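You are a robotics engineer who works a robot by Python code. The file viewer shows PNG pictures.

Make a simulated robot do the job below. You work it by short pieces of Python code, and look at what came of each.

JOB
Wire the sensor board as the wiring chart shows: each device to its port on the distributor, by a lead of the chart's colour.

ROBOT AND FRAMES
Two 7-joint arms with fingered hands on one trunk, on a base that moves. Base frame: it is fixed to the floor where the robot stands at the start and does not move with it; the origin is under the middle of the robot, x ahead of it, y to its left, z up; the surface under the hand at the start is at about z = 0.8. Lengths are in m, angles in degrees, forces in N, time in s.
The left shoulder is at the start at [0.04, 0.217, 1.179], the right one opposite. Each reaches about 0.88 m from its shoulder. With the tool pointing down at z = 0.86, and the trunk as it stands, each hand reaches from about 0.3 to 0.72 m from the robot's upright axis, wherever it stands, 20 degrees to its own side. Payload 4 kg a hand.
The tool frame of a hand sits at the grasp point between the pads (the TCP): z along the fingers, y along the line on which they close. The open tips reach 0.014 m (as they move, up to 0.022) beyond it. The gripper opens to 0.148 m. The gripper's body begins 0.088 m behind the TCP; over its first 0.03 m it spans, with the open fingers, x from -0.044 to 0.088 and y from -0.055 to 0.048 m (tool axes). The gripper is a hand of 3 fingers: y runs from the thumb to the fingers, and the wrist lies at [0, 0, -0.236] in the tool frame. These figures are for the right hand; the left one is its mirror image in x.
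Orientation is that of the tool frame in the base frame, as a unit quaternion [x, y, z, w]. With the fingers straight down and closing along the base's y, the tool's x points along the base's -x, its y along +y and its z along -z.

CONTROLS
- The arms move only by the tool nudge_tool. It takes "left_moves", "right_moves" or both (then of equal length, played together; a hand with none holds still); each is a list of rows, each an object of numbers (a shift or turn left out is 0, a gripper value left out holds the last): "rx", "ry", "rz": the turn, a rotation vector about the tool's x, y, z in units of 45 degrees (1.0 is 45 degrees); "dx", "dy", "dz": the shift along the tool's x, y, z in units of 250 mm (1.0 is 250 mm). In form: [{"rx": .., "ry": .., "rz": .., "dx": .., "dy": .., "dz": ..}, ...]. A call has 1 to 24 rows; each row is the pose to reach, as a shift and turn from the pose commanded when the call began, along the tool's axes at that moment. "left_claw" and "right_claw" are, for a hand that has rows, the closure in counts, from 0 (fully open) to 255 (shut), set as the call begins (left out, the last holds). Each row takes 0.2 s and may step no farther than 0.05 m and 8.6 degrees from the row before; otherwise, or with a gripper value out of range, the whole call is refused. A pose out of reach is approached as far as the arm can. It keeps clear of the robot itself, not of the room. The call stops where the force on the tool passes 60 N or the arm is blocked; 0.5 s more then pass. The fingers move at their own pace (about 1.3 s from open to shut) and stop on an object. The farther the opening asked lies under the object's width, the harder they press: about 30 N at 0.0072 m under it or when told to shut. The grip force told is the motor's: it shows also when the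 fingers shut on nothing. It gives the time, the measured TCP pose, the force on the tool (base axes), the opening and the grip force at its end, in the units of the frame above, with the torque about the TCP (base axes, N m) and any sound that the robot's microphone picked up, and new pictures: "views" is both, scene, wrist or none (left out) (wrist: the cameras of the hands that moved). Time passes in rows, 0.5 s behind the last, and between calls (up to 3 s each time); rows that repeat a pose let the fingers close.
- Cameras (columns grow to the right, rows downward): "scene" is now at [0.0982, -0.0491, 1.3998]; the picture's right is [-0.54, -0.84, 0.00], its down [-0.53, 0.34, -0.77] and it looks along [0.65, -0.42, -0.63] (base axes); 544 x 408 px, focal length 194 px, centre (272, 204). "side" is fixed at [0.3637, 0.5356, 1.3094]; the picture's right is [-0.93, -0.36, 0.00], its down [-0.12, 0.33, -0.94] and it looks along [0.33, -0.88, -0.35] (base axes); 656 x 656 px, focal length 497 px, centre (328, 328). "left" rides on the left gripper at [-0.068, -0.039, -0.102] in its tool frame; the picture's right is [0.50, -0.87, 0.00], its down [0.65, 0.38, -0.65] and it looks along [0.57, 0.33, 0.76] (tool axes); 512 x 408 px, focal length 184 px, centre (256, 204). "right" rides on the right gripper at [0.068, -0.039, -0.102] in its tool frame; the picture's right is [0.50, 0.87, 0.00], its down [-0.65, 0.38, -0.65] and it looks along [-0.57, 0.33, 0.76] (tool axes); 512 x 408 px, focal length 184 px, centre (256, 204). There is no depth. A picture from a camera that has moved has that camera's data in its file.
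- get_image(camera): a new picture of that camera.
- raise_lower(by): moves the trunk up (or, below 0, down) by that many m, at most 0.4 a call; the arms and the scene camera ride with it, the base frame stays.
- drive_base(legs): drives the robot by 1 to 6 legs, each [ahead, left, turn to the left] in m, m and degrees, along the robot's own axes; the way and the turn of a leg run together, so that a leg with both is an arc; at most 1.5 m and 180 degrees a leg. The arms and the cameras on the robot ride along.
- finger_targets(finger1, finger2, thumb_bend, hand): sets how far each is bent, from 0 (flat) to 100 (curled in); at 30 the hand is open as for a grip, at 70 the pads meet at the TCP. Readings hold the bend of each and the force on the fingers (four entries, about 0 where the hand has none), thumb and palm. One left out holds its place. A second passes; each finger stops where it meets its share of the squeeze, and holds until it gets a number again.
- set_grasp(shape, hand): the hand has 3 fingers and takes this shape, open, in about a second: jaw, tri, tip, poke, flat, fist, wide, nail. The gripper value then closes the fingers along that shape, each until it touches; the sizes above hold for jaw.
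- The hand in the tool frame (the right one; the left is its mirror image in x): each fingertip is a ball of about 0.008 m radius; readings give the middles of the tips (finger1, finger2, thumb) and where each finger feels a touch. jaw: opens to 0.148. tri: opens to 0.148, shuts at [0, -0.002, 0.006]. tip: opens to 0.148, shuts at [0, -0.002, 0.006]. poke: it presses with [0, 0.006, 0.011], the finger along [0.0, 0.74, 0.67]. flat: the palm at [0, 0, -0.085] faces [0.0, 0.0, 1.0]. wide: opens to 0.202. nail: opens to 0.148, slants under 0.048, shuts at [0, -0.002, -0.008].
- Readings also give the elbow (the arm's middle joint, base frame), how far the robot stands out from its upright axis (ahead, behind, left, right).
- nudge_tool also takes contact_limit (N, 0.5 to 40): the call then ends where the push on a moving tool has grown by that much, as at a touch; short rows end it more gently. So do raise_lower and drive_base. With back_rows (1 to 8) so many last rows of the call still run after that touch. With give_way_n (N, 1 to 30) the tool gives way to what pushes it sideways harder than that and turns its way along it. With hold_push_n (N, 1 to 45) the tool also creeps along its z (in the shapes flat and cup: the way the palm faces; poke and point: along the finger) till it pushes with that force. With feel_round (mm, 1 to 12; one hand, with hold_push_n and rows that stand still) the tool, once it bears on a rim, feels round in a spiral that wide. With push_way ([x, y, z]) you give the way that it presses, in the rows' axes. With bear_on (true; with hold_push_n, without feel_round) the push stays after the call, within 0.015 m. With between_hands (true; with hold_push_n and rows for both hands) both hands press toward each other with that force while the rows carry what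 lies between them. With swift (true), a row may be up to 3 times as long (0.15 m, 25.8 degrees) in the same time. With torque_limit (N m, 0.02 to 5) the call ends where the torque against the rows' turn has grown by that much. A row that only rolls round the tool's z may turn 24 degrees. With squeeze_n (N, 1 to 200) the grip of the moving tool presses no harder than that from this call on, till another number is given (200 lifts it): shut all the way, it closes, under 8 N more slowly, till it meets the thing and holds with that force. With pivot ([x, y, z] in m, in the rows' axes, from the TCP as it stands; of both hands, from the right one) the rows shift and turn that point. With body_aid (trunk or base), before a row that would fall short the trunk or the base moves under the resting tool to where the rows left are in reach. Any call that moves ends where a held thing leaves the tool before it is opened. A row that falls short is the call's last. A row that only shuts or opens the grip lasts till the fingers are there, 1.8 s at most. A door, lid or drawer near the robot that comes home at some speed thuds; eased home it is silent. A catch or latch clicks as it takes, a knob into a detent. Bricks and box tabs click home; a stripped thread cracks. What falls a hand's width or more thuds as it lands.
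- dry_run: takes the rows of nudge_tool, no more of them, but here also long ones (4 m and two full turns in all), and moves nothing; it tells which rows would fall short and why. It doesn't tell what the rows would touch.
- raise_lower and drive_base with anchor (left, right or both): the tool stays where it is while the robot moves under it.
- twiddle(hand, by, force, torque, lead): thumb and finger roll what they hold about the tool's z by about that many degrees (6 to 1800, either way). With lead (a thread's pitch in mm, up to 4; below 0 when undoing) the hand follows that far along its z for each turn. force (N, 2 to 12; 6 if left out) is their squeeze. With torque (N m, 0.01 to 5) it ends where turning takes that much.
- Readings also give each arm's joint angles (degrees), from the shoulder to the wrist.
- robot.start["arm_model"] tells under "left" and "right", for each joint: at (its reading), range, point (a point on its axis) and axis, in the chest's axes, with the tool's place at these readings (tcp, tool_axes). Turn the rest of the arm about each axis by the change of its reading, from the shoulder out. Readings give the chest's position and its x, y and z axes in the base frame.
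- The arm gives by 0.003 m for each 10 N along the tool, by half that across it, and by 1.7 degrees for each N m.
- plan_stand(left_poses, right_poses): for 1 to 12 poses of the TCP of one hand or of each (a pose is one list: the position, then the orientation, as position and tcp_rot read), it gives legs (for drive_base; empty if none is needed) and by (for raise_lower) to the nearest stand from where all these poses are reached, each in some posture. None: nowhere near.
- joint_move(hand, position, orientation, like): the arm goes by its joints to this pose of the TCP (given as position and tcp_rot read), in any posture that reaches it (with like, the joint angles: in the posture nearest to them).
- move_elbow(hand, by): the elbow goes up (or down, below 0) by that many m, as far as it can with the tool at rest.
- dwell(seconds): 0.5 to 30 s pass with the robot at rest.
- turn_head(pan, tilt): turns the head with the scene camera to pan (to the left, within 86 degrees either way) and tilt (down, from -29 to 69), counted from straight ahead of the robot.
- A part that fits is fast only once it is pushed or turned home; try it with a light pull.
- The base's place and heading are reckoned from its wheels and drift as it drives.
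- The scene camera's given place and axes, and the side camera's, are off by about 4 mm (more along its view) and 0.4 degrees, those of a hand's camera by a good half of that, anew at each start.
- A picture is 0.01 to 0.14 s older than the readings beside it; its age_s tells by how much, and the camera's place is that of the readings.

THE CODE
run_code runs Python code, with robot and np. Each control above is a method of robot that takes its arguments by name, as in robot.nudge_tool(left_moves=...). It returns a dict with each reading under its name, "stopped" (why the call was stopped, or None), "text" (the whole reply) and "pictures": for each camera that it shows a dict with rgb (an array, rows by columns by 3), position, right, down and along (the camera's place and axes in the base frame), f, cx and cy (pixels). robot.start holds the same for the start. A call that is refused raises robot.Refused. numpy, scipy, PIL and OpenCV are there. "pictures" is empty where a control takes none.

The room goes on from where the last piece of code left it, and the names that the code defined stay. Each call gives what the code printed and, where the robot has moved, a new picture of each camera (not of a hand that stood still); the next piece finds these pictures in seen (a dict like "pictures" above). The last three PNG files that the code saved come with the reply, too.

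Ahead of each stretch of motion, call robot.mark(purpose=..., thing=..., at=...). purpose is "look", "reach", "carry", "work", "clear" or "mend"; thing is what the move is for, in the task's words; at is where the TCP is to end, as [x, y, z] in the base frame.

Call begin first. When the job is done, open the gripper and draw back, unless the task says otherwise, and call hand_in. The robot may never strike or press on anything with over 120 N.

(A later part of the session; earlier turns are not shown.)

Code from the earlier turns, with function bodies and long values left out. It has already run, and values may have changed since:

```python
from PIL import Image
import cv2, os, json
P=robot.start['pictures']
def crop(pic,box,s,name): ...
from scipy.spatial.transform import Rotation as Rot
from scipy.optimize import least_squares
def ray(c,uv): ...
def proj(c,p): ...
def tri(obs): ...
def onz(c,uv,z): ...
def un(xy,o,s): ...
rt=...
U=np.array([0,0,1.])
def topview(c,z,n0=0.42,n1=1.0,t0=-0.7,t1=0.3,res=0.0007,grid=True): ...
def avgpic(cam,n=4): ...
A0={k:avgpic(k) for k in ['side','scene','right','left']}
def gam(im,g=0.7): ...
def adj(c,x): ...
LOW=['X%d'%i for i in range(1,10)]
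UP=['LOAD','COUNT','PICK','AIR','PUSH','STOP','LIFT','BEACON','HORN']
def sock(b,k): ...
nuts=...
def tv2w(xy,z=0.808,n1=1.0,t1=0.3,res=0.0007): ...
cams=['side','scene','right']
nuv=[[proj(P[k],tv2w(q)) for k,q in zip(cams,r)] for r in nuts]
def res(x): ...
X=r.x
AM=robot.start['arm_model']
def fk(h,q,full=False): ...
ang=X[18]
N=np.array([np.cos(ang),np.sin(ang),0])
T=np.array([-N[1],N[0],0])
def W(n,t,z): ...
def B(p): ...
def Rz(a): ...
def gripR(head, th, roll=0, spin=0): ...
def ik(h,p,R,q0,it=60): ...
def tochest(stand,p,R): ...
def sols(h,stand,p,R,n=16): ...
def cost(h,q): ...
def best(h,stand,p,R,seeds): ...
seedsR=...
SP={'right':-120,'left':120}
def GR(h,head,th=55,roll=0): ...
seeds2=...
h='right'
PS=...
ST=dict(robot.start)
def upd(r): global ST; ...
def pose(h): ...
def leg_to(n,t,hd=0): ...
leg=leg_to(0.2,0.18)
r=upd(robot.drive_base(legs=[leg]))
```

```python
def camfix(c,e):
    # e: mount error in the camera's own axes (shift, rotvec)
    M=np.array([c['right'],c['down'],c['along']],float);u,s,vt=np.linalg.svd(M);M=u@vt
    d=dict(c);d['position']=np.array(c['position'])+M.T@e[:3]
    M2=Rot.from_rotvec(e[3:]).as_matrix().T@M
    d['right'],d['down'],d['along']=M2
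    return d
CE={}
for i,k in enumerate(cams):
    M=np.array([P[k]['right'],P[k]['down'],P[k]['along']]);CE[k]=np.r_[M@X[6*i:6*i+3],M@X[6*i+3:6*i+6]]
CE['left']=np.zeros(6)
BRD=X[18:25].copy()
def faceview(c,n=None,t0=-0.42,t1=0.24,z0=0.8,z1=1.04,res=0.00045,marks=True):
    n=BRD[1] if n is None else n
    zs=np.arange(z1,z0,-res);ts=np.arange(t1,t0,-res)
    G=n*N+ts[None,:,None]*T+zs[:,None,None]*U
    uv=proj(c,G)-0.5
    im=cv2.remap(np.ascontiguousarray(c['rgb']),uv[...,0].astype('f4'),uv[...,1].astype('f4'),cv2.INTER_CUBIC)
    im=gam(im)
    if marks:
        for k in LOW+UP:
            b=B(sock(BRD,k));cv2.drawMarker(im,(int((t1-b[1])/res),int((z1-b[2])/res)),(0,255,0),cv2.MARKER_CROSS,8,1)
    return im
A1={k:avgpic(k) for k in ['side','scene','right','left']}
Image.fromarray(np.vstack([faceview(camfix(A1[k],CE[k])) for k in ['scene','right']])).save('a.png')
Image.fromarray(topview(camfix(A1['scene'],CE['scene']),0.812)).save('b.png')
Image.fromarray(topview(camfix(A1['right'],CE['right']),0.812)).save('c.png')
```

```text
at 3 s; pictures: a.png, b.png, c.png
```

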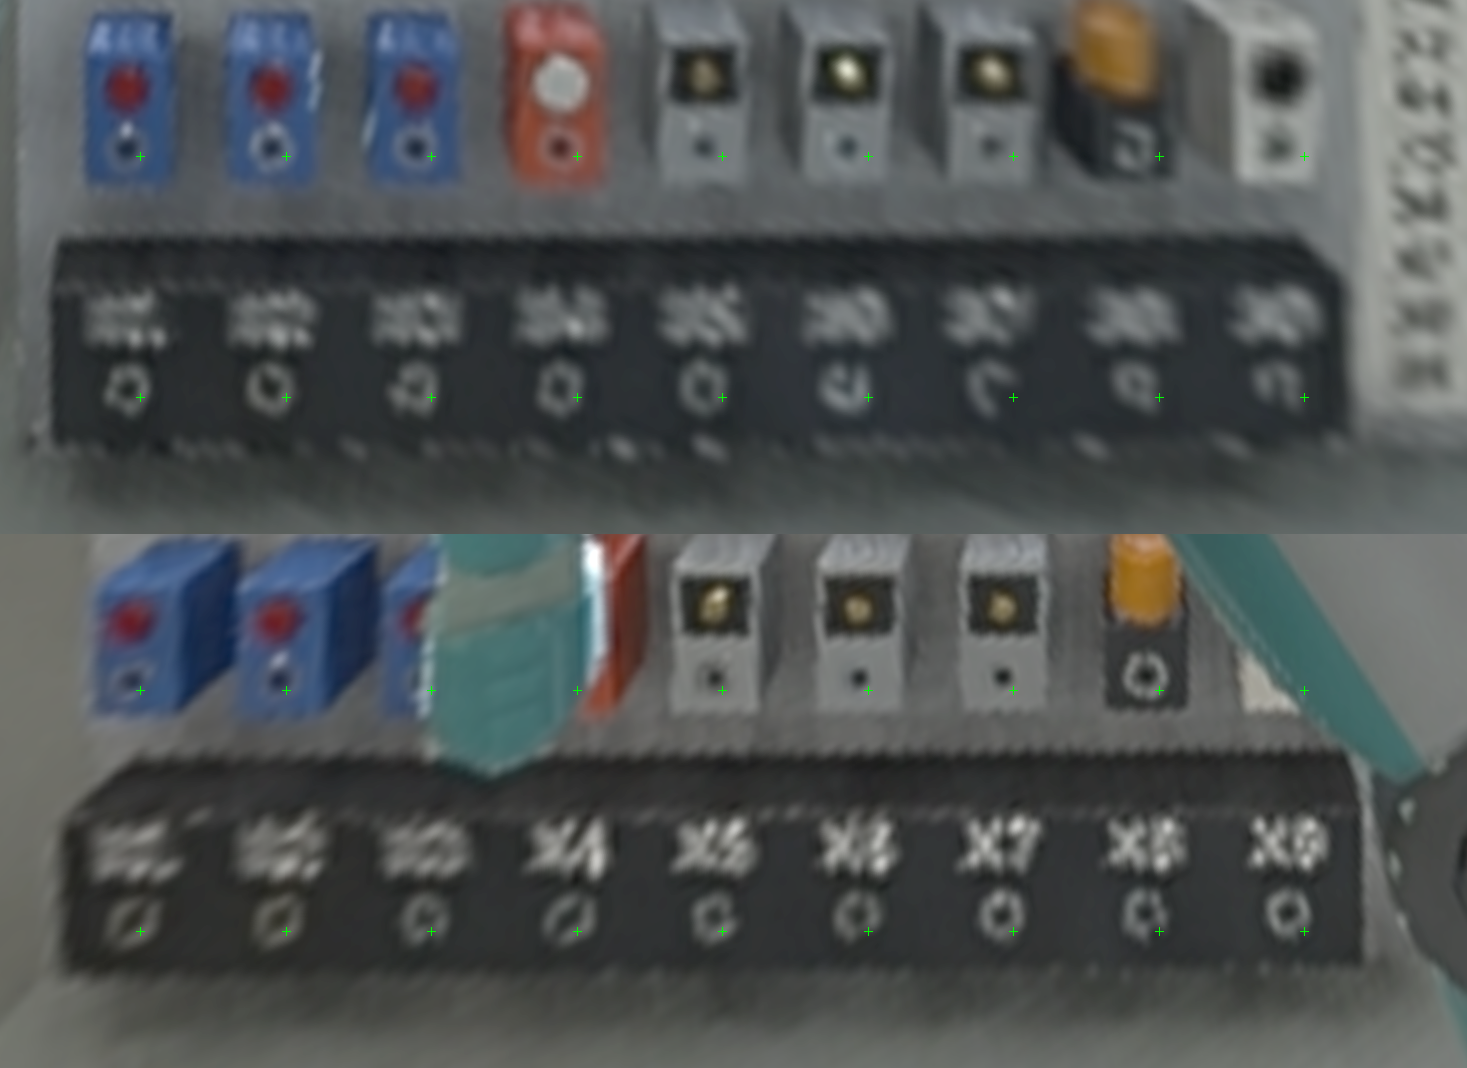

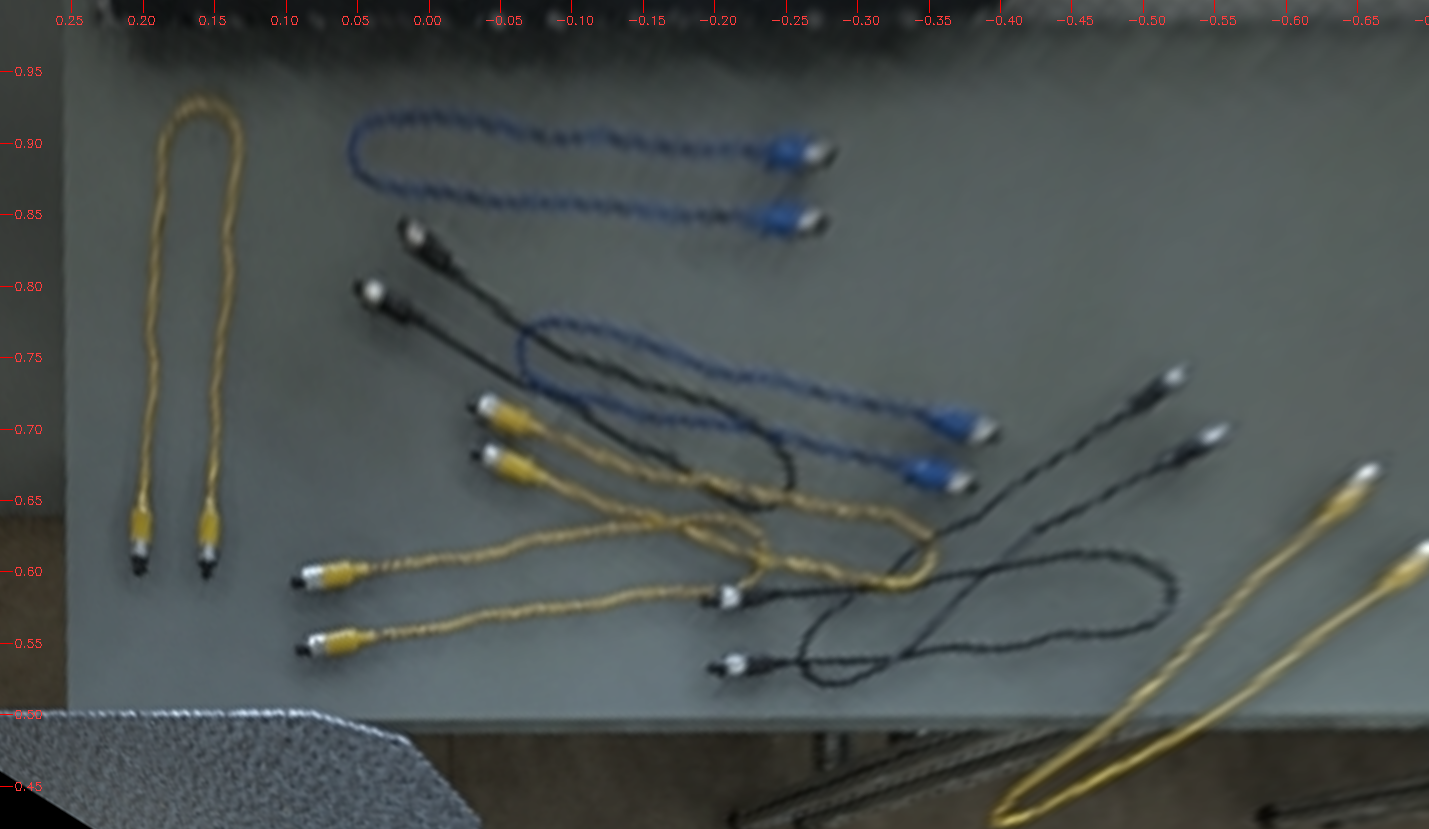

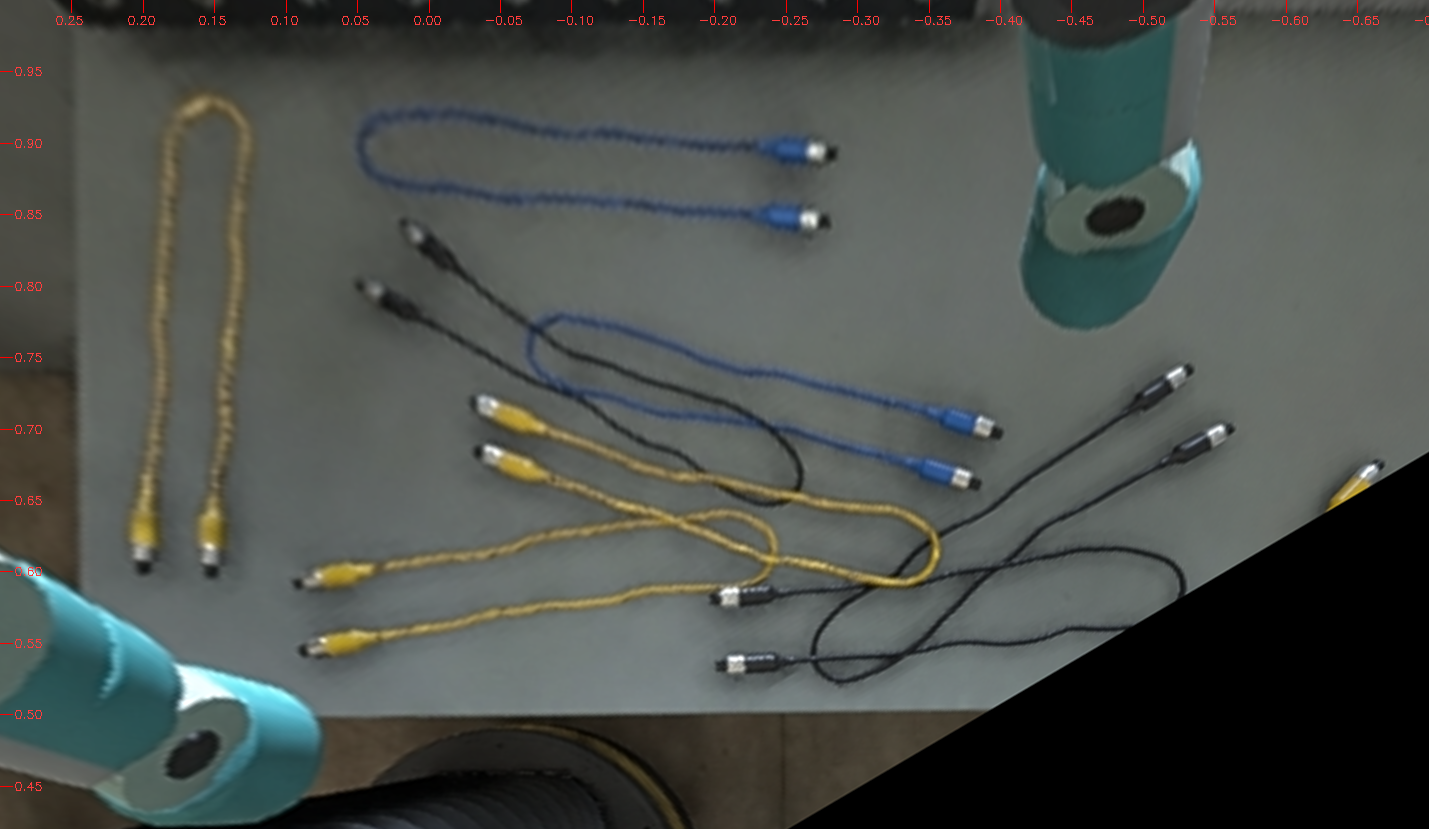

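```python
STANDS=[np.array([0,0,0.]),np.array(ST['robot x, y, heading'])];DR=[np.zeros(3),np.zeros(3)];CUR=1
def drift(s,d=None):
    d=DR[s] if d is None else d
    c=np.r_[STANDS[s][:2],0];R=Rz(np.degrees(d[2]));return R,c+np.r_[d[:2],0]-R@c
def truecam(pic,name,s=None,e=None,d=None):
    c=camfix(pic,CE[name] if e is None else e)
    if name!='side':
        R,t=drift(CUR if s is None else s,d)
        c['position']=R@c['position']+t
        for k in('right','down','along'):c[k]=R@c[k]
    return c
def pose(h):
    R,t=drift(CUR);return R@np.array(ST[h+'_position'],float)+t,R@Rot.from_quat(ST[h+'_tcp_rot']).as_matrix()
def toodo(p,Rm=None):
    R,t=drift(CUR);q=R.T@(np.asarray(p)-t)
    return q if Rm is None else (q,R.T@Rm)
def findsock(c,k,search=0.012,res=0.00025):
    p=sock(BRD,k);hw=search+0.009
    a=np.arange(-hw,hw+1e-9,res);G=p-a[None,:,None]*T-a[:,None,None]*U
    if (p-c['position'])@c['along']<0.02:return None
    uv=proj(c,G)-0.5;H,Wd=c['rgb'].shape[:2]
    u0=proj(c,p)
    if not(6<u0[0]<Wd-6 and 6<u0[1]<H-6):return None
    g=c['rgb'].astype('f4').mean(2)
    im=cv2.remap(g,uv[...,0].astype('f4'),uv[...,1].astype('f4'),cv2.INTER_CUBIC)
    b=np.arange(-0.009,0.009+1e-9,res);rr=np.hypot(b[None],b[:,None])
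    outer=1.0 if k in('PUSH','STOP','LIFT','HORN') else (0.5 if k in UP[:4] else 0.1)
    b2=np.arange(-0.015,0.015+1e-9,res);r2=np.hypot(b2[None],b2[:,None])
    tp=np.where(r2<0.0043,0,np.where(r2<0.008,1,outer)).astype('f4')
    px=np.linalg.norm(p-c['position'])/c['f']
    tp=cv2.GaussianBlur(tp,(0,0),max(0.5,0.45*px/res));m=(len(b2)-len(b))//2;tp=tp[m:m+len(b),m:m+len(b)]
    s=cv2.matchTemplate(im,tp,cv2.TM_CCOEFF_NORMED);i,j=np.unravel_index(s.argmax(),s.shape)
    q=p-(j*res-search)*T-(i*res-search)*U
    return proj(c,q),float(s.max()),q-p
OBS=[]  # (name,pic,stand,id,uv,sigma)
def meta(p):return {k:v for k,v in p.items() if k!='rgb'}
def addsocks(pic,name,keys,s=None,thr=0.7,search=0.012,sig=0.35,verbose=True):
    c=truecam(pic,name,s);o=[]
    for k in keys:
        f=findsock(c,k,search)
        if f and f[1]>thr: OBS.append((name,meta(pic),CUR if s is None else s,k,f[0],sig));o.append('%s(%.2f %.1f %.1f)'%(k,f[1],f[2]@T*1e3,f[2][2]*1e3))
    if verbose:print(name,' '.join(o))
addsocks(A0['side'],'side',LOW+UP,0,search=0.006,sig=0.25)
addsocks(A0['scene'],'scene',LOW+[k for k in UP if k!='COUNT'],0,search=0.006)
addsocks(A0['right'],'right',list(rt),0,search=0.006)
addsocks(A1['scene'],'scene',LOW+UP,1,search=0.016)
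addsocks(A1['right'],'right',LOW+UP[:2]+UP[4:8],1,search=0.012)
NUT=[tv2w(r[2],0.812) for r in nuts]
for i,uvs in enumerate(nuv):
    for k,uv in zip(cams,uvs): OBS.append((k,meta(P[k]),0,i,uv,0.6))
n1s=[(140,549),(208,551),(313,576),(318,643),(415,235),(373,292),(488,405),(492,455),(730,596),(737,664),(1174,377),(1214,434),(817,153),(810,220),(982,428),(956,480)]
n1r=[(143,552),(211,554),(316,579),(321,646),(416,233),(375,292),(487,406),(491,455),(730,596),(738,664),(1177,376),(1218,434),(817,151),(810,219),(984,428),(960,479)]
for k,L in(('scene',n1s),('right',n1r)):
    c=camfix(A1[k],CE[k])
    for i,q in enumerate(L):OBS.append((k,meta(A1[k]),1,i,proj(c,tv2w(q,0.812)),0.5))
ZT=0.812;EXTRA=[]
CN=['side','scene','right','left'];PRI={'side':(0.004,0.4),'scene':(0.004,0.4),'right':(0.002,0.25),'left':(0.002,0.25)}
def bundle(verbose=True):
    global BRD,ZT,NUT,ang,N,T
    ns=len(DR)
    groups={}
    for o in OBS: groups.setdefault(id(o[1]) if False else (o[0],o[2],tuple(np.round(o[1]['position'],4)),tuple(np.round(o[1]['along'],4))),[]).append(o)
    def f(x):
        ce={k:x[6*i:6*i+6] for i,k in enumerate(CN)};b=x[24:31];zt=x[31];dr=np.r_[np.zeros(3),x[32:32+3*(ns-1)]].reshape(-1,3);nu=x[32+3*(ns-1):].reshape(-1,2)
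        S={k:sock(b,k) for k in LOW+UP};r=[]
        for g in groups.values():
            nm,pic,s=g[0][:3];c=truecam(pic,nm,s,ce[nm],dr[s])
            pts=np.array([S[o[3]] if isinstance(o[3],str) else np.r_[nu[o[3]],zt] for o in g])
            r.append(((proj(c,pts)-np.array([o[4] for o in g]))/np.array([o[5] for o in g])[:,None]).ravel())
        for k in CN:r.append(np.r_[ce[k][:3]/PRI[k][0],ce[k][3:]/np.radians(PRI[k][1])])
        r.append((dr[1:]/[0.02,0.02,0.03]).ravel())
        for e in EXTRA:r.append(np.atleast_1d(e(ce,b,zt,dr)))
        return np.concatenate(r)
    x0=np.r_[np.concatenate([CE[k] for k in CN]),BRD,ZT,np.concatenate(DR[1:]),np.array(NUT)[:,:2].ravel()]
    r=least_squares(f,x0,x_scale=0.001,loss='soft_l1',f_scale=2,max_nfev=15);x=r.x
    for i,k in enumerate(CN):CE[k]=x[6*i:6*i+6]
    BRD=x[24:31];ZT=x[31]
    for s in range(1,ns):DR[s]=x[32+3*(s-1):32+3*s]
    NUT=[np.r_[q,ZT] for q in x[32+3*(ns-1):].reshape(-1,2)]
    ang=BRD[0];N=np.array([np.cos(ang),np.sin(ang),0]);T=np.array([-N[1],N[0],0])
    if verbose:
        sdv=np.sqrt(np.diag(np.linalg.pinv(r.jac.T@r.jac)))
        print('rms',np.sqrt(np.mean(r.fun**2)))
        for i,k in enumerate(CN):print(k,(CE[k][:3]*1e3).round(1),np.degrees(CE[k][3:]).round(2),(sdv[6*i:6*i+3]*1e3).round(1))
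        print(np.degrees(BRD[0]).round(2),BRD[1:],'ZT',round(ZT,4),sdv[31].round(4),'drift',DR[CUR])
bundle()
print(B(np.array(NUT)))
def standnow():
    R,t=drift(CUR);c=R@np.array(ST['chest position'])+t;Rc=R@np.array(ST['chest axes']);return c,Rc
def qsol(h,p,R,seeds):
    c,Rc=standnow();out=[]
    for s in seeds:
        q,ok=ik(h,Rc.T@(p-c),Rc.T@R,s,50)
        if ok:out.append((cost(h,q),q))
    return max(out,key=lambda a:a[0]) if out else (-99,None)
def jpath(h,q1,n=10):
    c,Rc=standnow();q0=np.array(ST[h+'_joint angles'])
    for s in np.linspace(0,1,n+1):
        tp,tR,pts,_=fk(h,q0+(q1-q0)*s,True);print(B(c+Rc@tp).round(2),'wrist',B(c+Rc@pts[5]).round(2),'elbow',B(c+Rc@pts[3]).round(2))
pk=W(0.79,-0.05,0.93);c,q=qsol('right',pk,GR('right',48),seeds2);print(c,q);jpath('right',q)
```

```text
side PICK(0.73 -0.5 -0.8) AIR(0.77 -0.2 -0.5) PUSH(0.93 -0.2 -0.5) STOP(0.96 -0.5 -0.5) LIFT(0.98 -0.2 -0.5) HORN(0.85 -0.8 -0.8)
scene LOAD(0.83 1.0 -0.8) PICK(0.85 0.7 -1.0) AIR(0.71 1.0 -0.2) PUSH(0.95 -0.2 -1.2) STOP(0.97 0.2 -0.5) LIFT(0.98 0.2 -0.2) HORN(0.94 -1.0 -0.5)
right STOP(0.97 0.7 0.2) PUSH(0.96 1.0 0.5) AIR(0.78 1.5 0.8) PICK(0.71 2.0 0.2) LOAD(0.72 2.5 1.2)
scene X8(0.77 10.8 6.8) COUNT(0.79 6.8 3.8) PICK(0.81 7.2 3.8) AIR(0.80 8.0 4.0) PUSH(0.97 8.2 4.0) STOP(0.97 9.0 4.2) LIFT(0.94 10.0 4.0) HORN(0.90 12.0 4.0)
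right LOAD(0.80 4.3 4.5) PUSH(0.92 3.7 5.5) STOP(0.98 4.5 5.5) LIFT(0.99 5.0 6.2)
rms 0.4691329708599361
side [0.  1.4 2.1] [0.   0.36 0.12] [3.1 2.8 3.7]
scene [ 3.   0.3 -6.9] [ 0.54  0.18 -0.32] [2.6 2.7 2.4]
right [-0.3  0.7  1. ] [0.03 0.14 0.1 ] [1.9 1.9 1.9]
left [-0. -0. -0.] [ 0. -0.  0.] [2. 2. 2.]
-17.62 [0.9538 0.1766 0.0656 0.8614 0.9697 0.0003] ZT 0.8113 0.0033 drift [-0.0049  0.0003 -0.0067]
[[ 0.6106  0.1983  0.8113]
 [ 0.6091  0.1505  0.8113]
 [ 0.5896  0.0766  0.8113]
 [ 0.5425  0.0725  0.8113]
 [ 0.8296  0.0032  0.8113]
 [ 0.7887  0.032   0.8113]
 [ 0.7086 -0.0467  0.8113]
 [ 0.6738 -0.0495  0.8113]
 [ 0.5742 -0.2157  0.8113]
 [ 0.5265 -0.2203  0.8113]
 [ 0.7254 -0.5289  0.8113]
 [ 0.6853 -0.5577  0.8113]
 [ 0.8851 -0.2788  0.8113]
 [ 0.8377 -0.2733  0.8113]
 [ 0.6915 -0.3938  0.8113]
 [ 0.6556 -0.3769  0.8113]]
24.45829251630102 [  1.8179 115.4717 -64.0019 117.568   77.0543  34.4583  54.6032]
[0.73 0.04 1.24] wrist [0.73 0.04 1.47] elbow [ 0.55 -0.17  1.43]
[0.7  0.06 1.2 ] wrist [0.75 0.02 1.43] elbow [ 0.55 -0.18  1.42]
[0.68 0.08 1.18] wrist [ 0.76 -0.    1.39] elbow [ 0.55 -0.19  1.41]
[0.67 0.1  1.17] wrist [ 0.77 -0.03  1.34] elbow [ 0.56 -0.2   1.4 ]
[0.67 0.12 1.17] wrist [ 0.77 -0.05  1.3 ] elbow [ 0.56 -0.21  1.39]
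[0.7  0.12 1.16] wrist [ 0.77 -0.08  1.25] elbow [ 0.56 -0.21  1.37]
[0.73 0.12 1.14] wrist [ 0.76 -0.11  1.21] elbow [ 0.56 -0.22  1.36]
[0.77 0.1  1.11] wrist [ 0.74 -0.13  1.17] elbow [ 0.56 -0.23  1.35]
[0.8  0.06 1.06] wrist [ 0.72 -0.15  1.13] elbow [ 0.56 -0.24  1.34]
[0.81 0.01 1.  ] wrist [ 0.69 -0.17  1.1 ] elbow [ 0.56 -0.25  1.33]
[ 0.79 -0.05  0.93] wrist [ 0.66 -0.19  1.07] elbow [ 0.55 -0.26  1.32]
at 3 s; pictures: none, as the robot has not moved
```

```python
def standnow():
    R,t=drift(CUR);c=R@np.array(ST['chest position'])+t;Rc=R@np.array(ST['chest axes']).T;return c,Rc
c,Rc=standnow();print(c+Rc@fk('right',ST['right_joint angles'])[0],pose('right')[0])
pk=W(0.79,-0.05,0.93);c,q=qsol('right',pk,GR('right',48),seeds2);print(c,q);jpath('right',q)
im=faceview(truecam(A0['side'],'side'),t0=-0.06,t1=0.22,z0=0.82,z1=1.02,res=0.0002)
Image.fromarray(im).save('a.png')
```

```text
[ 0.4642 -0.3891  1.2322] [ 0.4657 -0.3916  1.2296]
44.204731113034754 [ 31.5621  37.7026 -13.4623  99.7953  95.2561 -83.3006  57.5417]
[ 0.56 -0.23  1.23] wrist [ 0.56 -0.23  1.47] elbow [ 0.29 -0.3   1.43]
[ 0.59 -0.2   1.22] wrist [ 0.54 -0.29  1.44] elbow [ 0.28 -0.34  1.38]
[ 0.63 -0.18  1.25] wrist [ 0.53 -0.34  1.39] elbow [ 0.26 -0.37  1.33]
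[ 0.67 -0.19  1.29] wrist [ 0.53 -0.37  1.35] elbow [ 0.26 -0.39  1.27]
[ 0.71 -0.24  1.32] wrist [ 0.53 -0.39  1.29] elbow [ 0.26 -0.4   1.21]
[ 0.75 -0.3   1.31] wrist [ 0.54 -0.39  1.24] elbow [ 0.27 -0.4   1.16]
[ 0.78 -0.35  1.25] wrist [ 0.56 -0.38  1.18] elbow [ 0.29 -0.39  1.1 ]
[ 0.82 -0.36  1.15] wrist [ 0.58 -0.35  1.14] elbow [ 0.32 -0.37  1.05]
[ 0.84 -0.29  1.05] wrist [ 0.61 -0.31  1.1 ] elbow [ 0.35 -0.34  1.  ]
[ 0.83 -0.18  0.97] wrist [ 0.64 -0.26  1.08] elbow [ 0.38 -0.3   0.97]
[ 0.79 -0.05  0.93] wrist [ 0.66 -0.19  1.07] elbow [ 0.42 -0.26  0.94]
at 3 s; pictures: a.png
```

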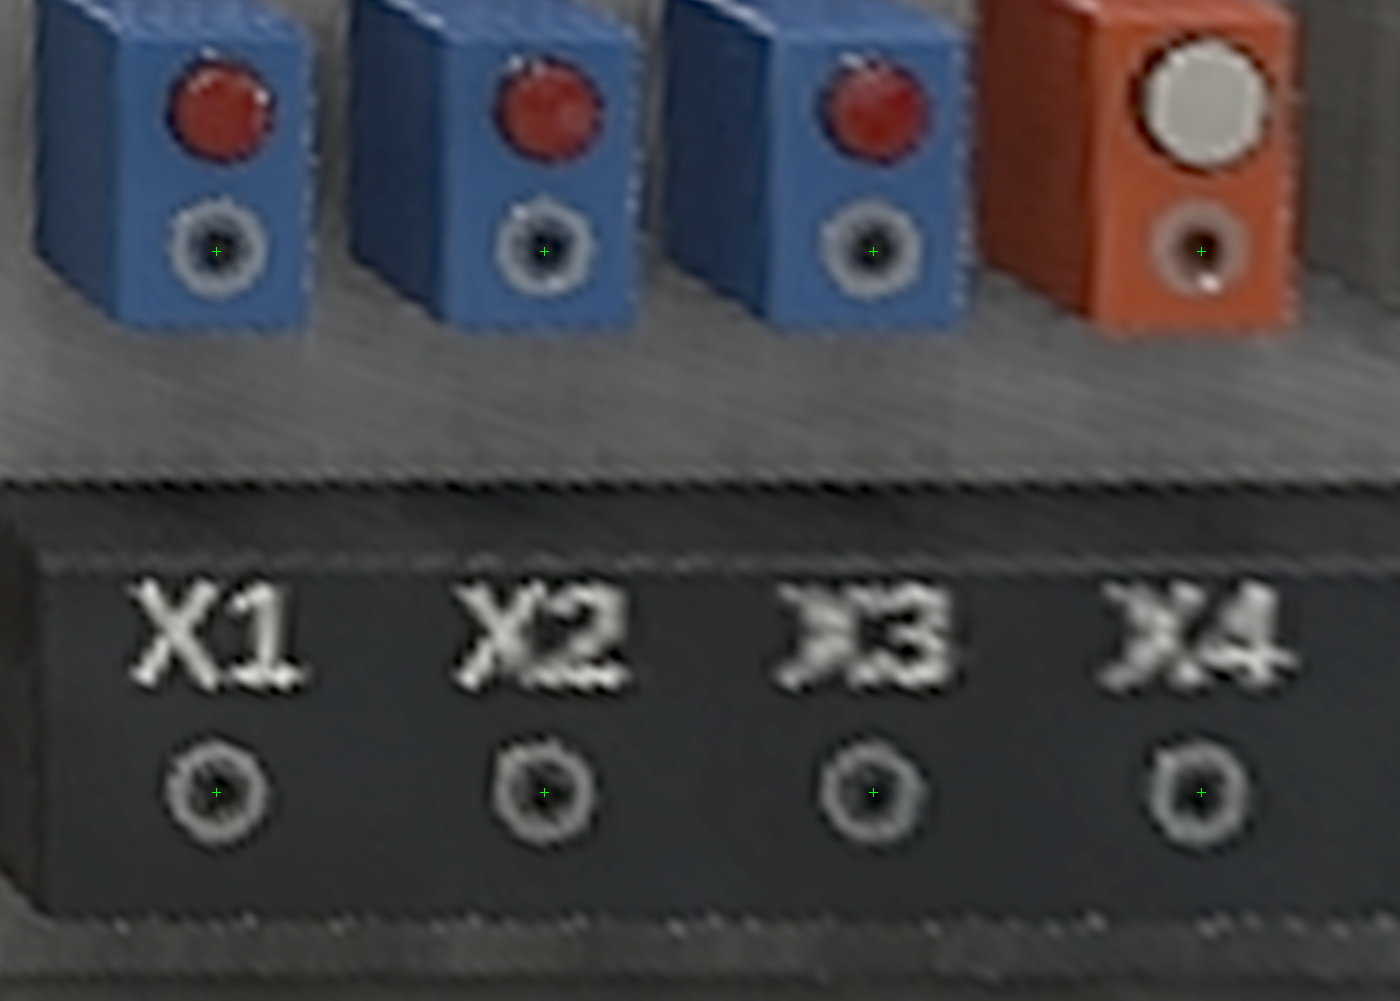

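```python
def findsock(c,k,search=0.012,res=0.00025):
    p=sock(BRD,k);h0=0.012;hw=search+h0
    a=np.arange(-hw,hw+1e-9,res);G=p-a[None,:,None]*T-a[:,None,None]*U
    if (p-c['position'])@c['along']<0.02:return None
    uv=proj(c,G)-0.5;H,Wd=c['rgb'].shape[:2]
    u0=proj(c,p)
    if not(8<u0[0]<Wd-8 and 8<u0[1]<H-8):return None
    g=c['rgb'].astype('f4').mean(2)
    im=cv2.remap(g,uv[...,0].astype('f4'),uv[...,1].astype('f4'),cv2.INTER_CUBIC)
    b=np.arange(-h0,h0+1e-9,res)
    body=1.0 if k in('PUSH','STOP','LIFT') else 1.3 if k=='HORN' else (0.65 if k in UP[:4] else 0.25)
    b2=np.arange(-0.018,0.018+1e-9,res);r2=np.hypot(b2[None],b2[:,None])
    tp=np.where(r2<0.0043,0.05,np.where(r2<0.007,body*0.85,np.where(r2<0.01,1,body))).astype('f4')
    px=np.linalg.norm(p-c['position'])/c['f']
    tp=cv2.GaussianBlur(tp,(0,0),max(0.5,0.45*px/res));m=(len(b2)-len(b))//2;tp=tp[m:m+len(b),m:m+len(b)]
    s=cv2.matchTemplate(im,tp,cv2.TM_CCOEFF_NORMED);i,j=np.unravel_index(s.argmax(),s.shape)
    q=p-(j*res-search)*T-(i*res-search)*U
    return proj(c,q),float(s.max()),q-p
OBS=[o for o in OBS if not isinstance(o[3],str)]
addsocks(A0['side'],'side',LOW+UP,0,search=0.005,sig=0.25,thr=0.6)
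addsocks(A0['scene'],'scene',LOW+[k for k in UP if k!='COUNT'],0,search=0.005,thr=0.6)
addsocks(A0['right'],'right',list(rt),0,search=0.005,thr=0.6)
addsocks(A1['scene'],'scene',LOW+UP,1,search=0.005,thr=0.6)
addsocks(A1['right'],'right',LOW+UP[:2]+UP[4:8],1,search=0.005,thr=0.6)
bundle()
def jmove(h,p,R,like):
    po,Ro=toodo(p,R)
    return upd(robot.joint_move(hand=h,position=[float(v) for v in po],orientation=[float(v) for v in Rot.from_matrix(Ro).as_quat()],like=[float(v) for v in like]))
def mark(purpose,thing,p): robot.mark(purpose=purpose,thing=thing,at=[float(v) for v in toodo(p)])
pk=W(0.75,-0.085,0.95);Rk=GR('right',48);c,q=qsol('right',pk,Rk,seeds2);print(c,q)
mark('reach','black lead, first plug',W(0.815,-0.013,0.815))
try:
    r=jmove('right',pk,Rk,q);print(r['text'])
except robot.Refused as e: print('REF',e)
```

```text
side X1(0.86 0.0 0.2) X2(0.88 0.2 0.2) X3(0.86 0.5 0.0) X4(0.85 0.5 0.0) X5(0.86 0.7 0.0) X6(0.83 0.7 -0.2) X7(0.82 0.7 -0.2) X8(0.87 1.0 -0.2) X9(0.84 1.0 -0.5) LOAD(0.89 -0.2 0.5) COUNT(0.87 -0.2 0.5) PICK(0.89 0.0 0.2) AIR(0.82 0.0 0.8) PUSH(0.91 0.2 0.2) STOP(0.94 0.0 0.0) LIFT(0.96 0.2 0.0) BEACON(0.76 0.7 0.2) HORN(0.92 0.3 -0.2)
scene X1(0.65 1.0 -2.0) X2(0.65 0.5 -1.8) X9(0.61 0.7 -1.8) LOAD(0.89 0.2 0.0) PICK(0.75 0.0 -0.8) AIR(0.76 0.2 0.2) PUSH(0.96 -0.5 -1.0) STOP(0.96 0.0 0.0) LIFT(0.99 0.0 0.0) HORN(0.97 -1.0 -0.2)
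right X8(0.80 -0.3 -1.2) X7(0.73 0.2 -1.0) X6(0.83 0.0 -0.5) X5(0.64 0.0 -1.0) X3(0.67 0.5 -1.8) STOP(0.97 0.0 -0.2) PUSH(0.96 -0.2 0.0) AIR(0.95 0.2 0.2) PICK(0.79 0.0 0.5) COUNT(0.94 0.5 0.2) LOAD(0.71 -0.2 0.8)
scene X1(0.76 -0.2 0.0) X2(0.87 0.7 0.0) X3(0.61 0.5 -0.5) X4(0.79 0.2 -0.8) X5(0.80 0.5 -0.8) LOAD(0.68 0.2 0.2) COUNT(0.79 0.0 0.5) PICK(0.91 0.2 0.2) AIR(0.94 0.0 -0.2) PUSH(0.96 0.0 -0.2) STOP(0.95 0.0 -0.2) LIFT(0.94 0.0 -0.5) HORN(0.94 0.0 -1.2)
right X1(0.69 0.0 0.0) X2(0.72 0.0 0.0) X3(0.67 -0.5 0.0) X4(0.73 -0.5 -0.5) X5(0.65 -0.2 -0.8) X6(0.71 0.2 -0.2) X7(0.77 0.0 -1.0) X8(0.67 0.3 -0.5) X9(0.80 0.3 -0.8) LOAD(0.83 0.2 0.8) COUNT(0.70 -0.5 0.2) PUSH(0.93 -0.2 0.0) STOP(0.98 -0.2 -0.5) LIFT(0.98 -0.2 0.0) BEACON(0.87 0.0 0.0)
rms 0.4377346264579161
side [-0.2  1.5  2.3] [0.   0.38 0.01] [3.1 2.7 3.7]
scene [ 3.   0.9 -6.6] [ 0.6   0.21 -0.34] [2.5 2.6 2.3]
right [-0.3  0.8  0.8] [0.07 0.11 0.07] [1.9 1.9 1.8]
left [ 0. -0.  0.] [0. 0. 0.] [2. 2. 2.]
-17.58 [0.9541 0.1757 0.0656 0.8606 0.9695 0.0001] ZT 0.8113 0.0032 drift [-0.005   0.0002 -0.0064]
37.360558810342326 [ 26.5098  45.7228  -9.4953 106.6394 101.3791 -82.5974  59.1672]
REF it found no way there; nothing moved
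at 3 s; pictures: scene, side
```

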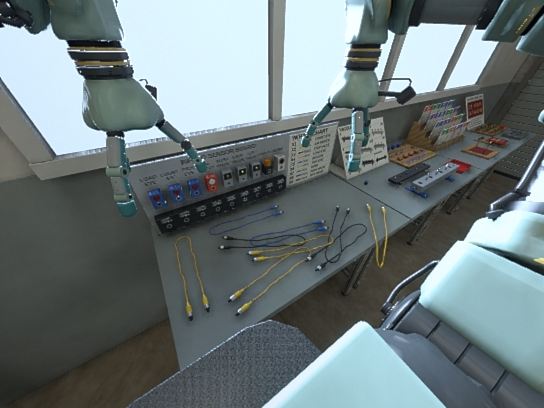

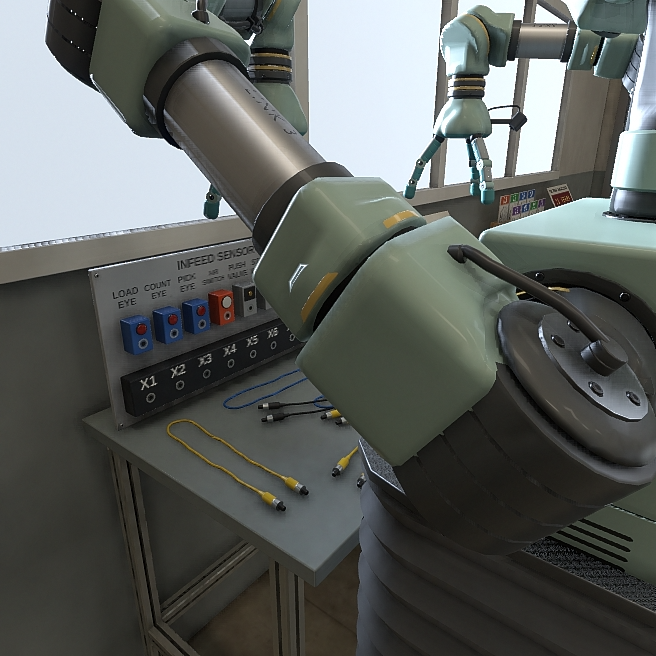

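```python
from scipy.optimize import minimize
def seg(h,qa,qb,n=8):
    c,Rc=standnow();F=[fk(h,qa+(qb-qa)*s,True) for s in np.linspace(0,1,n+1)]
    p=np.array([c+Rc@f[0] for f in F]);e=np.array([c+Rc@f[2][3] for f in F])
    d=p[-1]-p[0];L=np.linalg.norm(d)+1e-9;s=np.clip((p-p[0])@d/L**2,0,1)
    dev=np.linalg.norm(p-p[0]-s[:,None]*d,axis=1).max()
    rot=sum(Rot.from_matrix(F[i+1][1]@F[i][1].T).magnitude() for i in range(n))
    return np.linalg.norm(np.diff(p,axis=0),axis=1).sum(),dev,p,e,rot
def planvia(h,q0,q1,sg=-1):
    def f(qm):
        a=seg(h,q0,qm);b=seg(h,qm,q1);p=B(np.r_[a[2],b[2]])
        pen=20*max(0,a[1]-0.13)+20*max(0,b[1]-0.13)+20*max(0,p[:,0].max()-0.8)+20*max(0,min(p[0,2],p[-1,2])-p[:,2].min())
        pen+=0.05*max(0,30-sg*qm[5])
        lim=np.array(AM[h]['range']);pen+=0.05*np.maximum(0,20-np.minimum(qm-lim[:,0],lim[:,1]-qm)).sum()
        return a[0]+b[0]+0.1*(a[4]+b[4])+0.002*(np.linalg.norm(qm-q0)+np.linalg.norm(q1-qm))+pen
    r=minimize(f,q0+(q1-q0)*0.72,method='Powell',options={'maxfev':900,'xtol':0.5,'ftol':1e-3});return r.x,r.fun
q0=np.array(ST['right_joint angles']);q1=np.array([29,40,-25,106,97,-80,62.])
c,q1=qsol('right',pk,Rk,[q1]);print(q1)
qm,fv=planvia('right',q0,q1);print(qm,fv)
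for a,b in((q0,qm),(qm,q1)):
    s=seg('right',a,b);print(s[0],s[1],np.degrees(s[4]));print(np.c_[B(s[2]),B(s[3])].round(2))
```

```text
[ 27.758   49.6648 -14.5794 106.6405 101.3576 -76.2928  57.9781]
[  1.1128  61.2158  -1.4911 124.      46.2012 -30.2449  63.3248] 1.5303100848053535
0.43276079747781465 0.10863126652846938 166.50462318278923
[[ 0.56 -0.23  1.23  0.29 -0.3   1.43]
 [ 0.58 -0.19  1.2   0.29 -0.34  1.38]
 [ 0.61 -0.15  1.19  0.28 -0.37  1.33]
 [ 0.63 -0.13  1.2   0.27 -0.39  1.28]
 [ 0.67 -0.13  1.22  0.27 -0.4   1.22]
 [ 0.7  -0.15  1.22  0.27 -0.4   1.17]
 [ 0.73 -0.18  1.19  0.27 -0.4   1.11]
 [ 0.74 -0.19  1.12  0.27 -0.38  1.06]
 [ 0.74 -0.16  1.03  0.27 -0.36  1.  ]]
0.14258924932327735 0.037324035727740505 45.300049567822846
[[ 0.74 -0.16  1.03  0.27 -0.36  1.  ]
 [ 0.75 -0.17  1.02  0.28 -0.35  1.  ]
 [ 0.75 -0.16  1.    0.29 -0.35  0.99]
 [ 0.76 -0.16  0.98  0.31 -0.34  0.99]
 [ 0.76 -0.15  0.97  0.32 -0.34  0.98]
 [ 0.76 -0.14  0.96  0.33 -0.33  0.98]
 [ 0.76 -0.12  0.95  0.35 -0.32  0.98]
 [ 0.76 -0.1   0.95  0.36 -0.32  0.98]
 [ 0.75 -0.08  0.95  0.38 -0.31  0.98]]
at 3 s; pictures: none, as the robot has not moved
```

```python
from scipy.spatial.transform import Slerp
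from scipy.interpolate import PchipInterpolator
CMD={}
def rowsof(h,path,base=None):
    p0,R0=base if base is not None else pose(h);out=[]
    for p,R in path:
        d=R0.T@(p-p0)/0.25;rv=np.degrees(Rot.from_matrix(R0.T@R).as_rotvec())/45
        out.append(dict(dx=float(d[0]),dy=float(d[1]),dz=float(d[2]),rx=float(rv[0]),ry=float(rv[1]),rz=float(rv[2])))
    return out
def mkpath(h,wps,step=0.04,rstep=7.5,base=None,minrows=1,ease=True):
    w=[base if base is not None else pose(h)]+list(wps)
    ps=np.array([a for a,b in w]);Rs=Rot.from_matrix(np.array([b for a,b in w]))
    L=np.array([max(np.linalg.norm(ps[i+1]-ps[i])/step,np.degrees((Rs[i+1]*Rs[i].inv()).magnitude())/rstep,1e-3) for i in range(len(w)-1)])
    s=np.r_[0,np.cumsum(L)];fp=PchipInterpolator(s,B(ps)) if len(w)>2 else (lambda u:B(ps[0])+np.outer(u/s[-1],B(ps[1])-B(ps[0])));fr=Slerp(s,Rs)
    n=max(minrows,int(np.ceil(s[-1]))+(1 if ease and s[-1]>1.5 else 0))
    while True:
        if ease and n>=3:
            v=np.ones(n);v[0]=v[-1]=0.5;u=np.cumsum(v)/v.sum()*s[-1]
        else:u=np.arange(1,n+1)/n*s[-1]
        u=np.minimum(u,s[-1]);pp=np.array([W(*b) for b in fp(u)]);RR=fr(u)
        allp=np.r_[ps[:1],pp];allR=Rot.concatenate([Rs[0],RR])
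        if np.linalg.norm(np.diff(allp,axis=0),axis=1).max()<=0.049 and np.degrees((allR[1:]*allR[:-1].inv()).magnitude()).max()<=8.4:break
        n+=1
    return list(zip(pp,RR.as_matrix()))
def brief(h,r=None):
    p,R=pose(h)
    print('t',ST['clock'],'stop:',ST['stopped'],'|',h,'B',B(p),'F',B(np.array(ST[h+'_force'])).round(1),'Tq',B(np.array(ST[h+'_torque'])).round(2),'w',ST[h+'_width'],'gf',ST[h+'_grasp_force'],'bend',ST[h+'_bend'],'ff',ST[h+'_finger forces'])
    print('   tips',ST[h+'_fingertips'],'q',ST[h+'_joint angles'])
def run(h,path,claw=None,base=None,views=None,**kw):
    base=base if base is not None else pose(h)
    for i in range(0,len(path),24):
        a={h+'_moves':rowsof(h,path[i:i+24],base)}
        if claw is not None and i==0:a[h+'_claw']=int(claw)
        if views:a['views']=views
        r=upd(robot.nudge_tool(**a,**kw));base=path[i:i+24][-1]
        if r['stopped']:break
    CMD[h]=base if not r['stopped'] and 'hold_push_n' not in kw else pose(h)
    brief(h);return r
def dry(h,path):
    r=robot.dry_run(**{h+'_moves':rowsof(h,path[:24] if len(path)<=24 else path[1::2][:23]+[path[-1]])});print(r['text'][:700]);return r
def PINCH(h,r=0.018):
    # middle between thumb tip and finger2 tip, tool frame
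    sx=1 if h=='right' else -1
    return np.array([-0.433*r*sx,-0.25*r,0.006])
c,Rc=standnow();tp,tR=fk('right',qm)
try:
    r=jmove('right',c+Rc@tp,Rc@tR,qm);brief('right')
    hd=48;d=Rz(hd+np.degrees(ang))[:,0]
    pin=NUT[4]-0.0205*d
    Rk=GR('right',hd);pk=pin+U*0.045-d*0.015-Rk@PINCH('right')
    path=mkpath('right',[(pk,Rk)]);print(len(path));dry('right',path)
except robot.Refused as e: print('REF',e)
```

```text
t 7.7 stop: None | right B [ 0.7371 -0.1626  1.0318] F [ 1.   0.1 -0.7] Tq [0.01 0.03 0.  ] w 0.1479 gf 0.1 bend [30.0, 30.0, 30.0] ff [0.0, 0.0, 0.1, 0.0, 0.0, 0.0]
   tips [[0.0706, 0.041, 0.006], [-0.0709, 0.0409, 0.0062], [-0.0003, -0.0817, 0.0053]] q [0.6, 65.6, -4.5, 124.8, 36.9, -26.9, 73.4]
7
every row is in reach
right fingertips at the last pose, as now bent (base frame): [[0.813, -0.236, 0.932], [0.789, -0.333, 0.831], [0.716, -0.211, 0.831]]
at 8 s; pictures: scene, right, side
```

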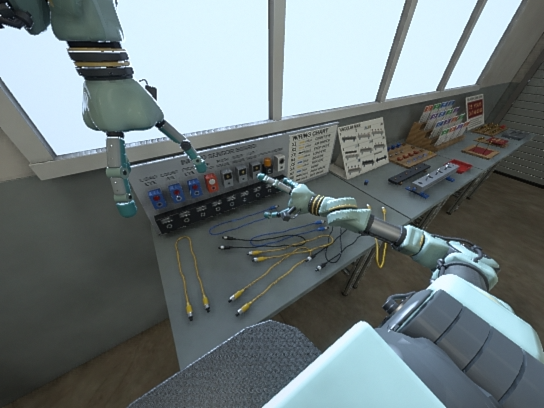

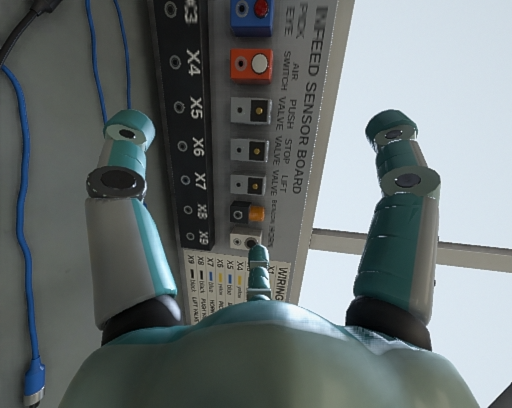

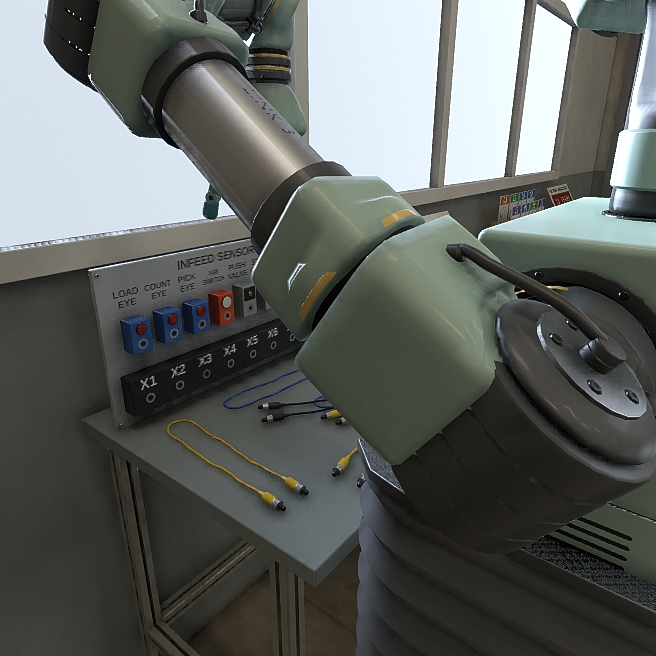

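```python
A2=avgpic('right',2)
addsocks(A2,'right',LOW[2:]+UP[2:],search=0.005,thr=0.6,sig=0.3)
bundle()
pin=NUT[4]-0.0205*d
pk=pin+U*0.045-d*0.015-Rk@PINCH('right')
r=run('right',mkpath('right',[(pk,Rk)],minrows=9),claw=184)
```

```text
right X4(0.81 -4.7 5.0) X5(0.76 -3.8 5.0) X6(0.74 -3.0 5.0) X7(0.73 -1.8 5.0) X8(0.68 -0.8 5.0) X9(0.63 0.2 5.0) AIR(0.87 -4.5 4.2) PUSH(0.97 -3.5 4.2) STOP(0.96 -2.8 4.5) LIFT(0.96 -1.8 5.0) BEACON(0.87 -0.2 5.0) HORN(0.96 0.2 5.0)
rms 0.4686942990449723
side [-1.8 -0.2  1.2] [-0.03  0.36  0.03] [2.6 2.2 2.6]
scene [ 3.7 -0.6 -6.5] [ 0.65  0.25 -0.3 ] [2.1 2.3 2.2]
right [-3.3  1.3 -0.6] [0.05 0.02 0.11] [1.6 1.  1.6]
left [ 0. -0. -0.] [ 0. -0. -0.] [2. 2. 2.]
-17.63 [ 0.9599  0.1755  0.0659  0.8592  0.9692 -0.    ] ZT 0.81 0.002 drift [-0.0035  0.0004 -0.0062]
t 10.0 stop: None | right B [ 0.8099 -0.0238  0.8676] F [-0.   0.4 -0.2] Tq [-0.03  0.02 -0.03] w 0.0385 gf 0.1 bend [66.0, 66.0, 59.0] ff [0.1, 0.1, 0.1, 0.0, 0.0, 0.0]
   tips [[0.0159, 0.0096, 0.0028], [-0.0156, 0.0093, 0.0033], [0.0001, -0.0243, 0.0044]] q [43.3, 49.1, -50.0, 93.5, 92.8, -46.6, 48.8]
at 10 s; pictures: scene, right, side
```

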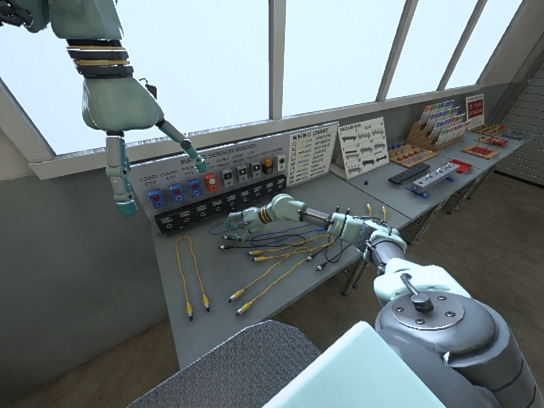

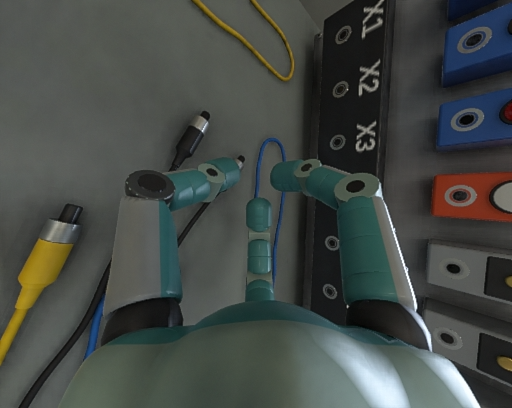

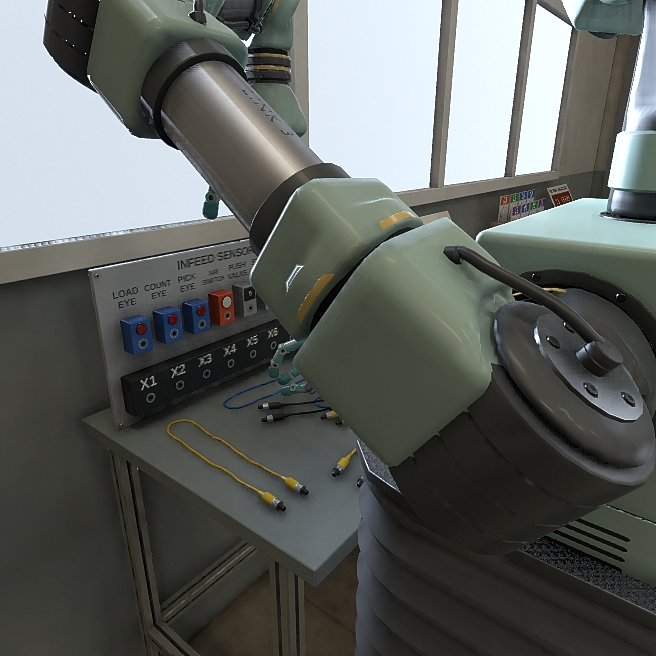

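```python
OBS=[o for o in OBS if not(o[0]=='right' and np.allclose(o[1]['position'],A2['position']))]
A3=avgpic('right',3);S3=avgpic('side',3);C3=avgpic('scene',3)
addsocks(A2,'right',LOW[2:]+UP[2:],search=0.006,thr=0.6,sig=0.3)
addsocks(A3,'right',LOW+UP,search=0.006,thr=0.7,sig=0.3)
bundle()
crop(gam(A3['rgb']),(100,90,420,330),4.5,'a.png')
crop(gam(S3['rgb']),(230,320,360,440),9,'b.png')
crop(gam(C3['rgb']),(200,180,330,270),10,'c.png')
print(ST['text'])
```

```text
right X3(0.84 -0.3 0.5) X4(0.89 -0.3 0.5) X5(0.88 -0.3 0.8) X6(0.88 -0.3 0.8) X7(0.91 0.0 1.0) X8(0.90 0.2 1.0) X9(0.87 0.2 1.2) PICK(0.69 -2.0 0.0) AIR(0.89 -0.3 0.2) PUSH(0.97 0.0 0.2) STOP(0.96 -0.3 0.2) LIFT(0.96 0.0 0.5) BEACON(0.90 0.5 0.8) HORN(0.96 0.5 0.8)
right X1(0.88 0.8 0.0) X2(0.81 0.3 0.2) X3(0.86 0.0 0.0) X5(0.85 -0.3 0.0) X6(0.85 -0.5 0.0) COUNT(0.89 0.3 0.2) PICK(0.91 0.0 0.2) AIR(0.87 -0.3 0.0) PUSH(0.97 -0.5 0.0) STOP(0.77 -0.8 1.8)
rms 0.6810292297910571
side [-1.2 -0.6  3.1] [0.01 0.37 0.04] [2.1 2.  1.5]
scene [ 3.8 -0.8 -6.2] [ 0.68  0.28 -0.3 ] [2.  2.2 1.1]
right [-1.9  1.7 -1.1] [ 0.07 -0.11  0.08] [0.6 0.5 0.5]
left [-0.  0.  0.] [ 0. -0. -0.] [2. 2. 2.]
-17.6 [0.9588 0.174  0.0658 0.8608 0.9703 0.0001] ZT 0.8114 0.001 drift [-0.0036  0.0002 -0.0062]
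clock: 10.0
left_position: [0.6689, -0.0557, 1.227]
left_tcp_rot: [0.15, 0.989, 0.001, -0.001]
left_force: [0.3, -0.5, -0.2]
left_torque: [0.01, 0.0, 0.0]
left_width: 0.1478
left_grasp_force: 0.1
left_shape: jaw
left_bend: [30.0, 30.0, 30.0]
left_finger forces: [0.0, 0.0, 0.0, 0.0, 0.0, 0.0]
left_fingertips: [[-0.0711, 0.0407, 0.0061], [0.0708, 0.0414, 0.0059], [0.0001, -0.0816, 0.0057]]
left_joint angles: [126.1, 4.5, -91.4, 73.0, -100.6, 126.6, -63.3]
left_elbow: [0.6338, 0.2178, 1.3953]
right_position: [0.7705, -0.2652, 0.8676]
right_tcp_rot: [0.766, 0.446, 0.463, -0.005]
right_force: [0.1, 0.4, -0.2]
right_torque: [-0.02, 0.03, -0.03]
right_width: 0.0385
right_grasp_force: 0.1
right_shape: jaw
right_bend: [66.0, 66.0, 59.0]
right_finger forces: [0.1, 0.1, 0.1, 0.0, 0.0, 0.0]
right_fingertips: [[0.0159, 0.0096, 0.0028], [-0.0156, 0.0093, 0.0033], [0.0001, -0.0243, 0.0044]]
right_joint angles: [43.3, 49.1, -50.0, 93.5, 92.8, -46.6, 48.8]
right_elbow: [0.3262, -0.4133, 1.0056]
right joints allow a turn about the tool's z of: [120.0, -220.0]
trunk travel left (down, up): [-0.35, 0.156]
robot x, y, heading: [0.2456, 0.1104, -17.2]
stands out: [0.636, 0.276, 0.281, 0.559]
chest position: [0.2521, 0.1074, 1.1776]
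chest axes: [[0.9547, -0.2974, -0.0043], [0.2975, 0.9547, 0.0017], [0.0036, -0.0029, 1.0]]
head pan, tilt: [-32.5, 39.0]
at 10 s; pictures: a.png, b.png, c.png
```

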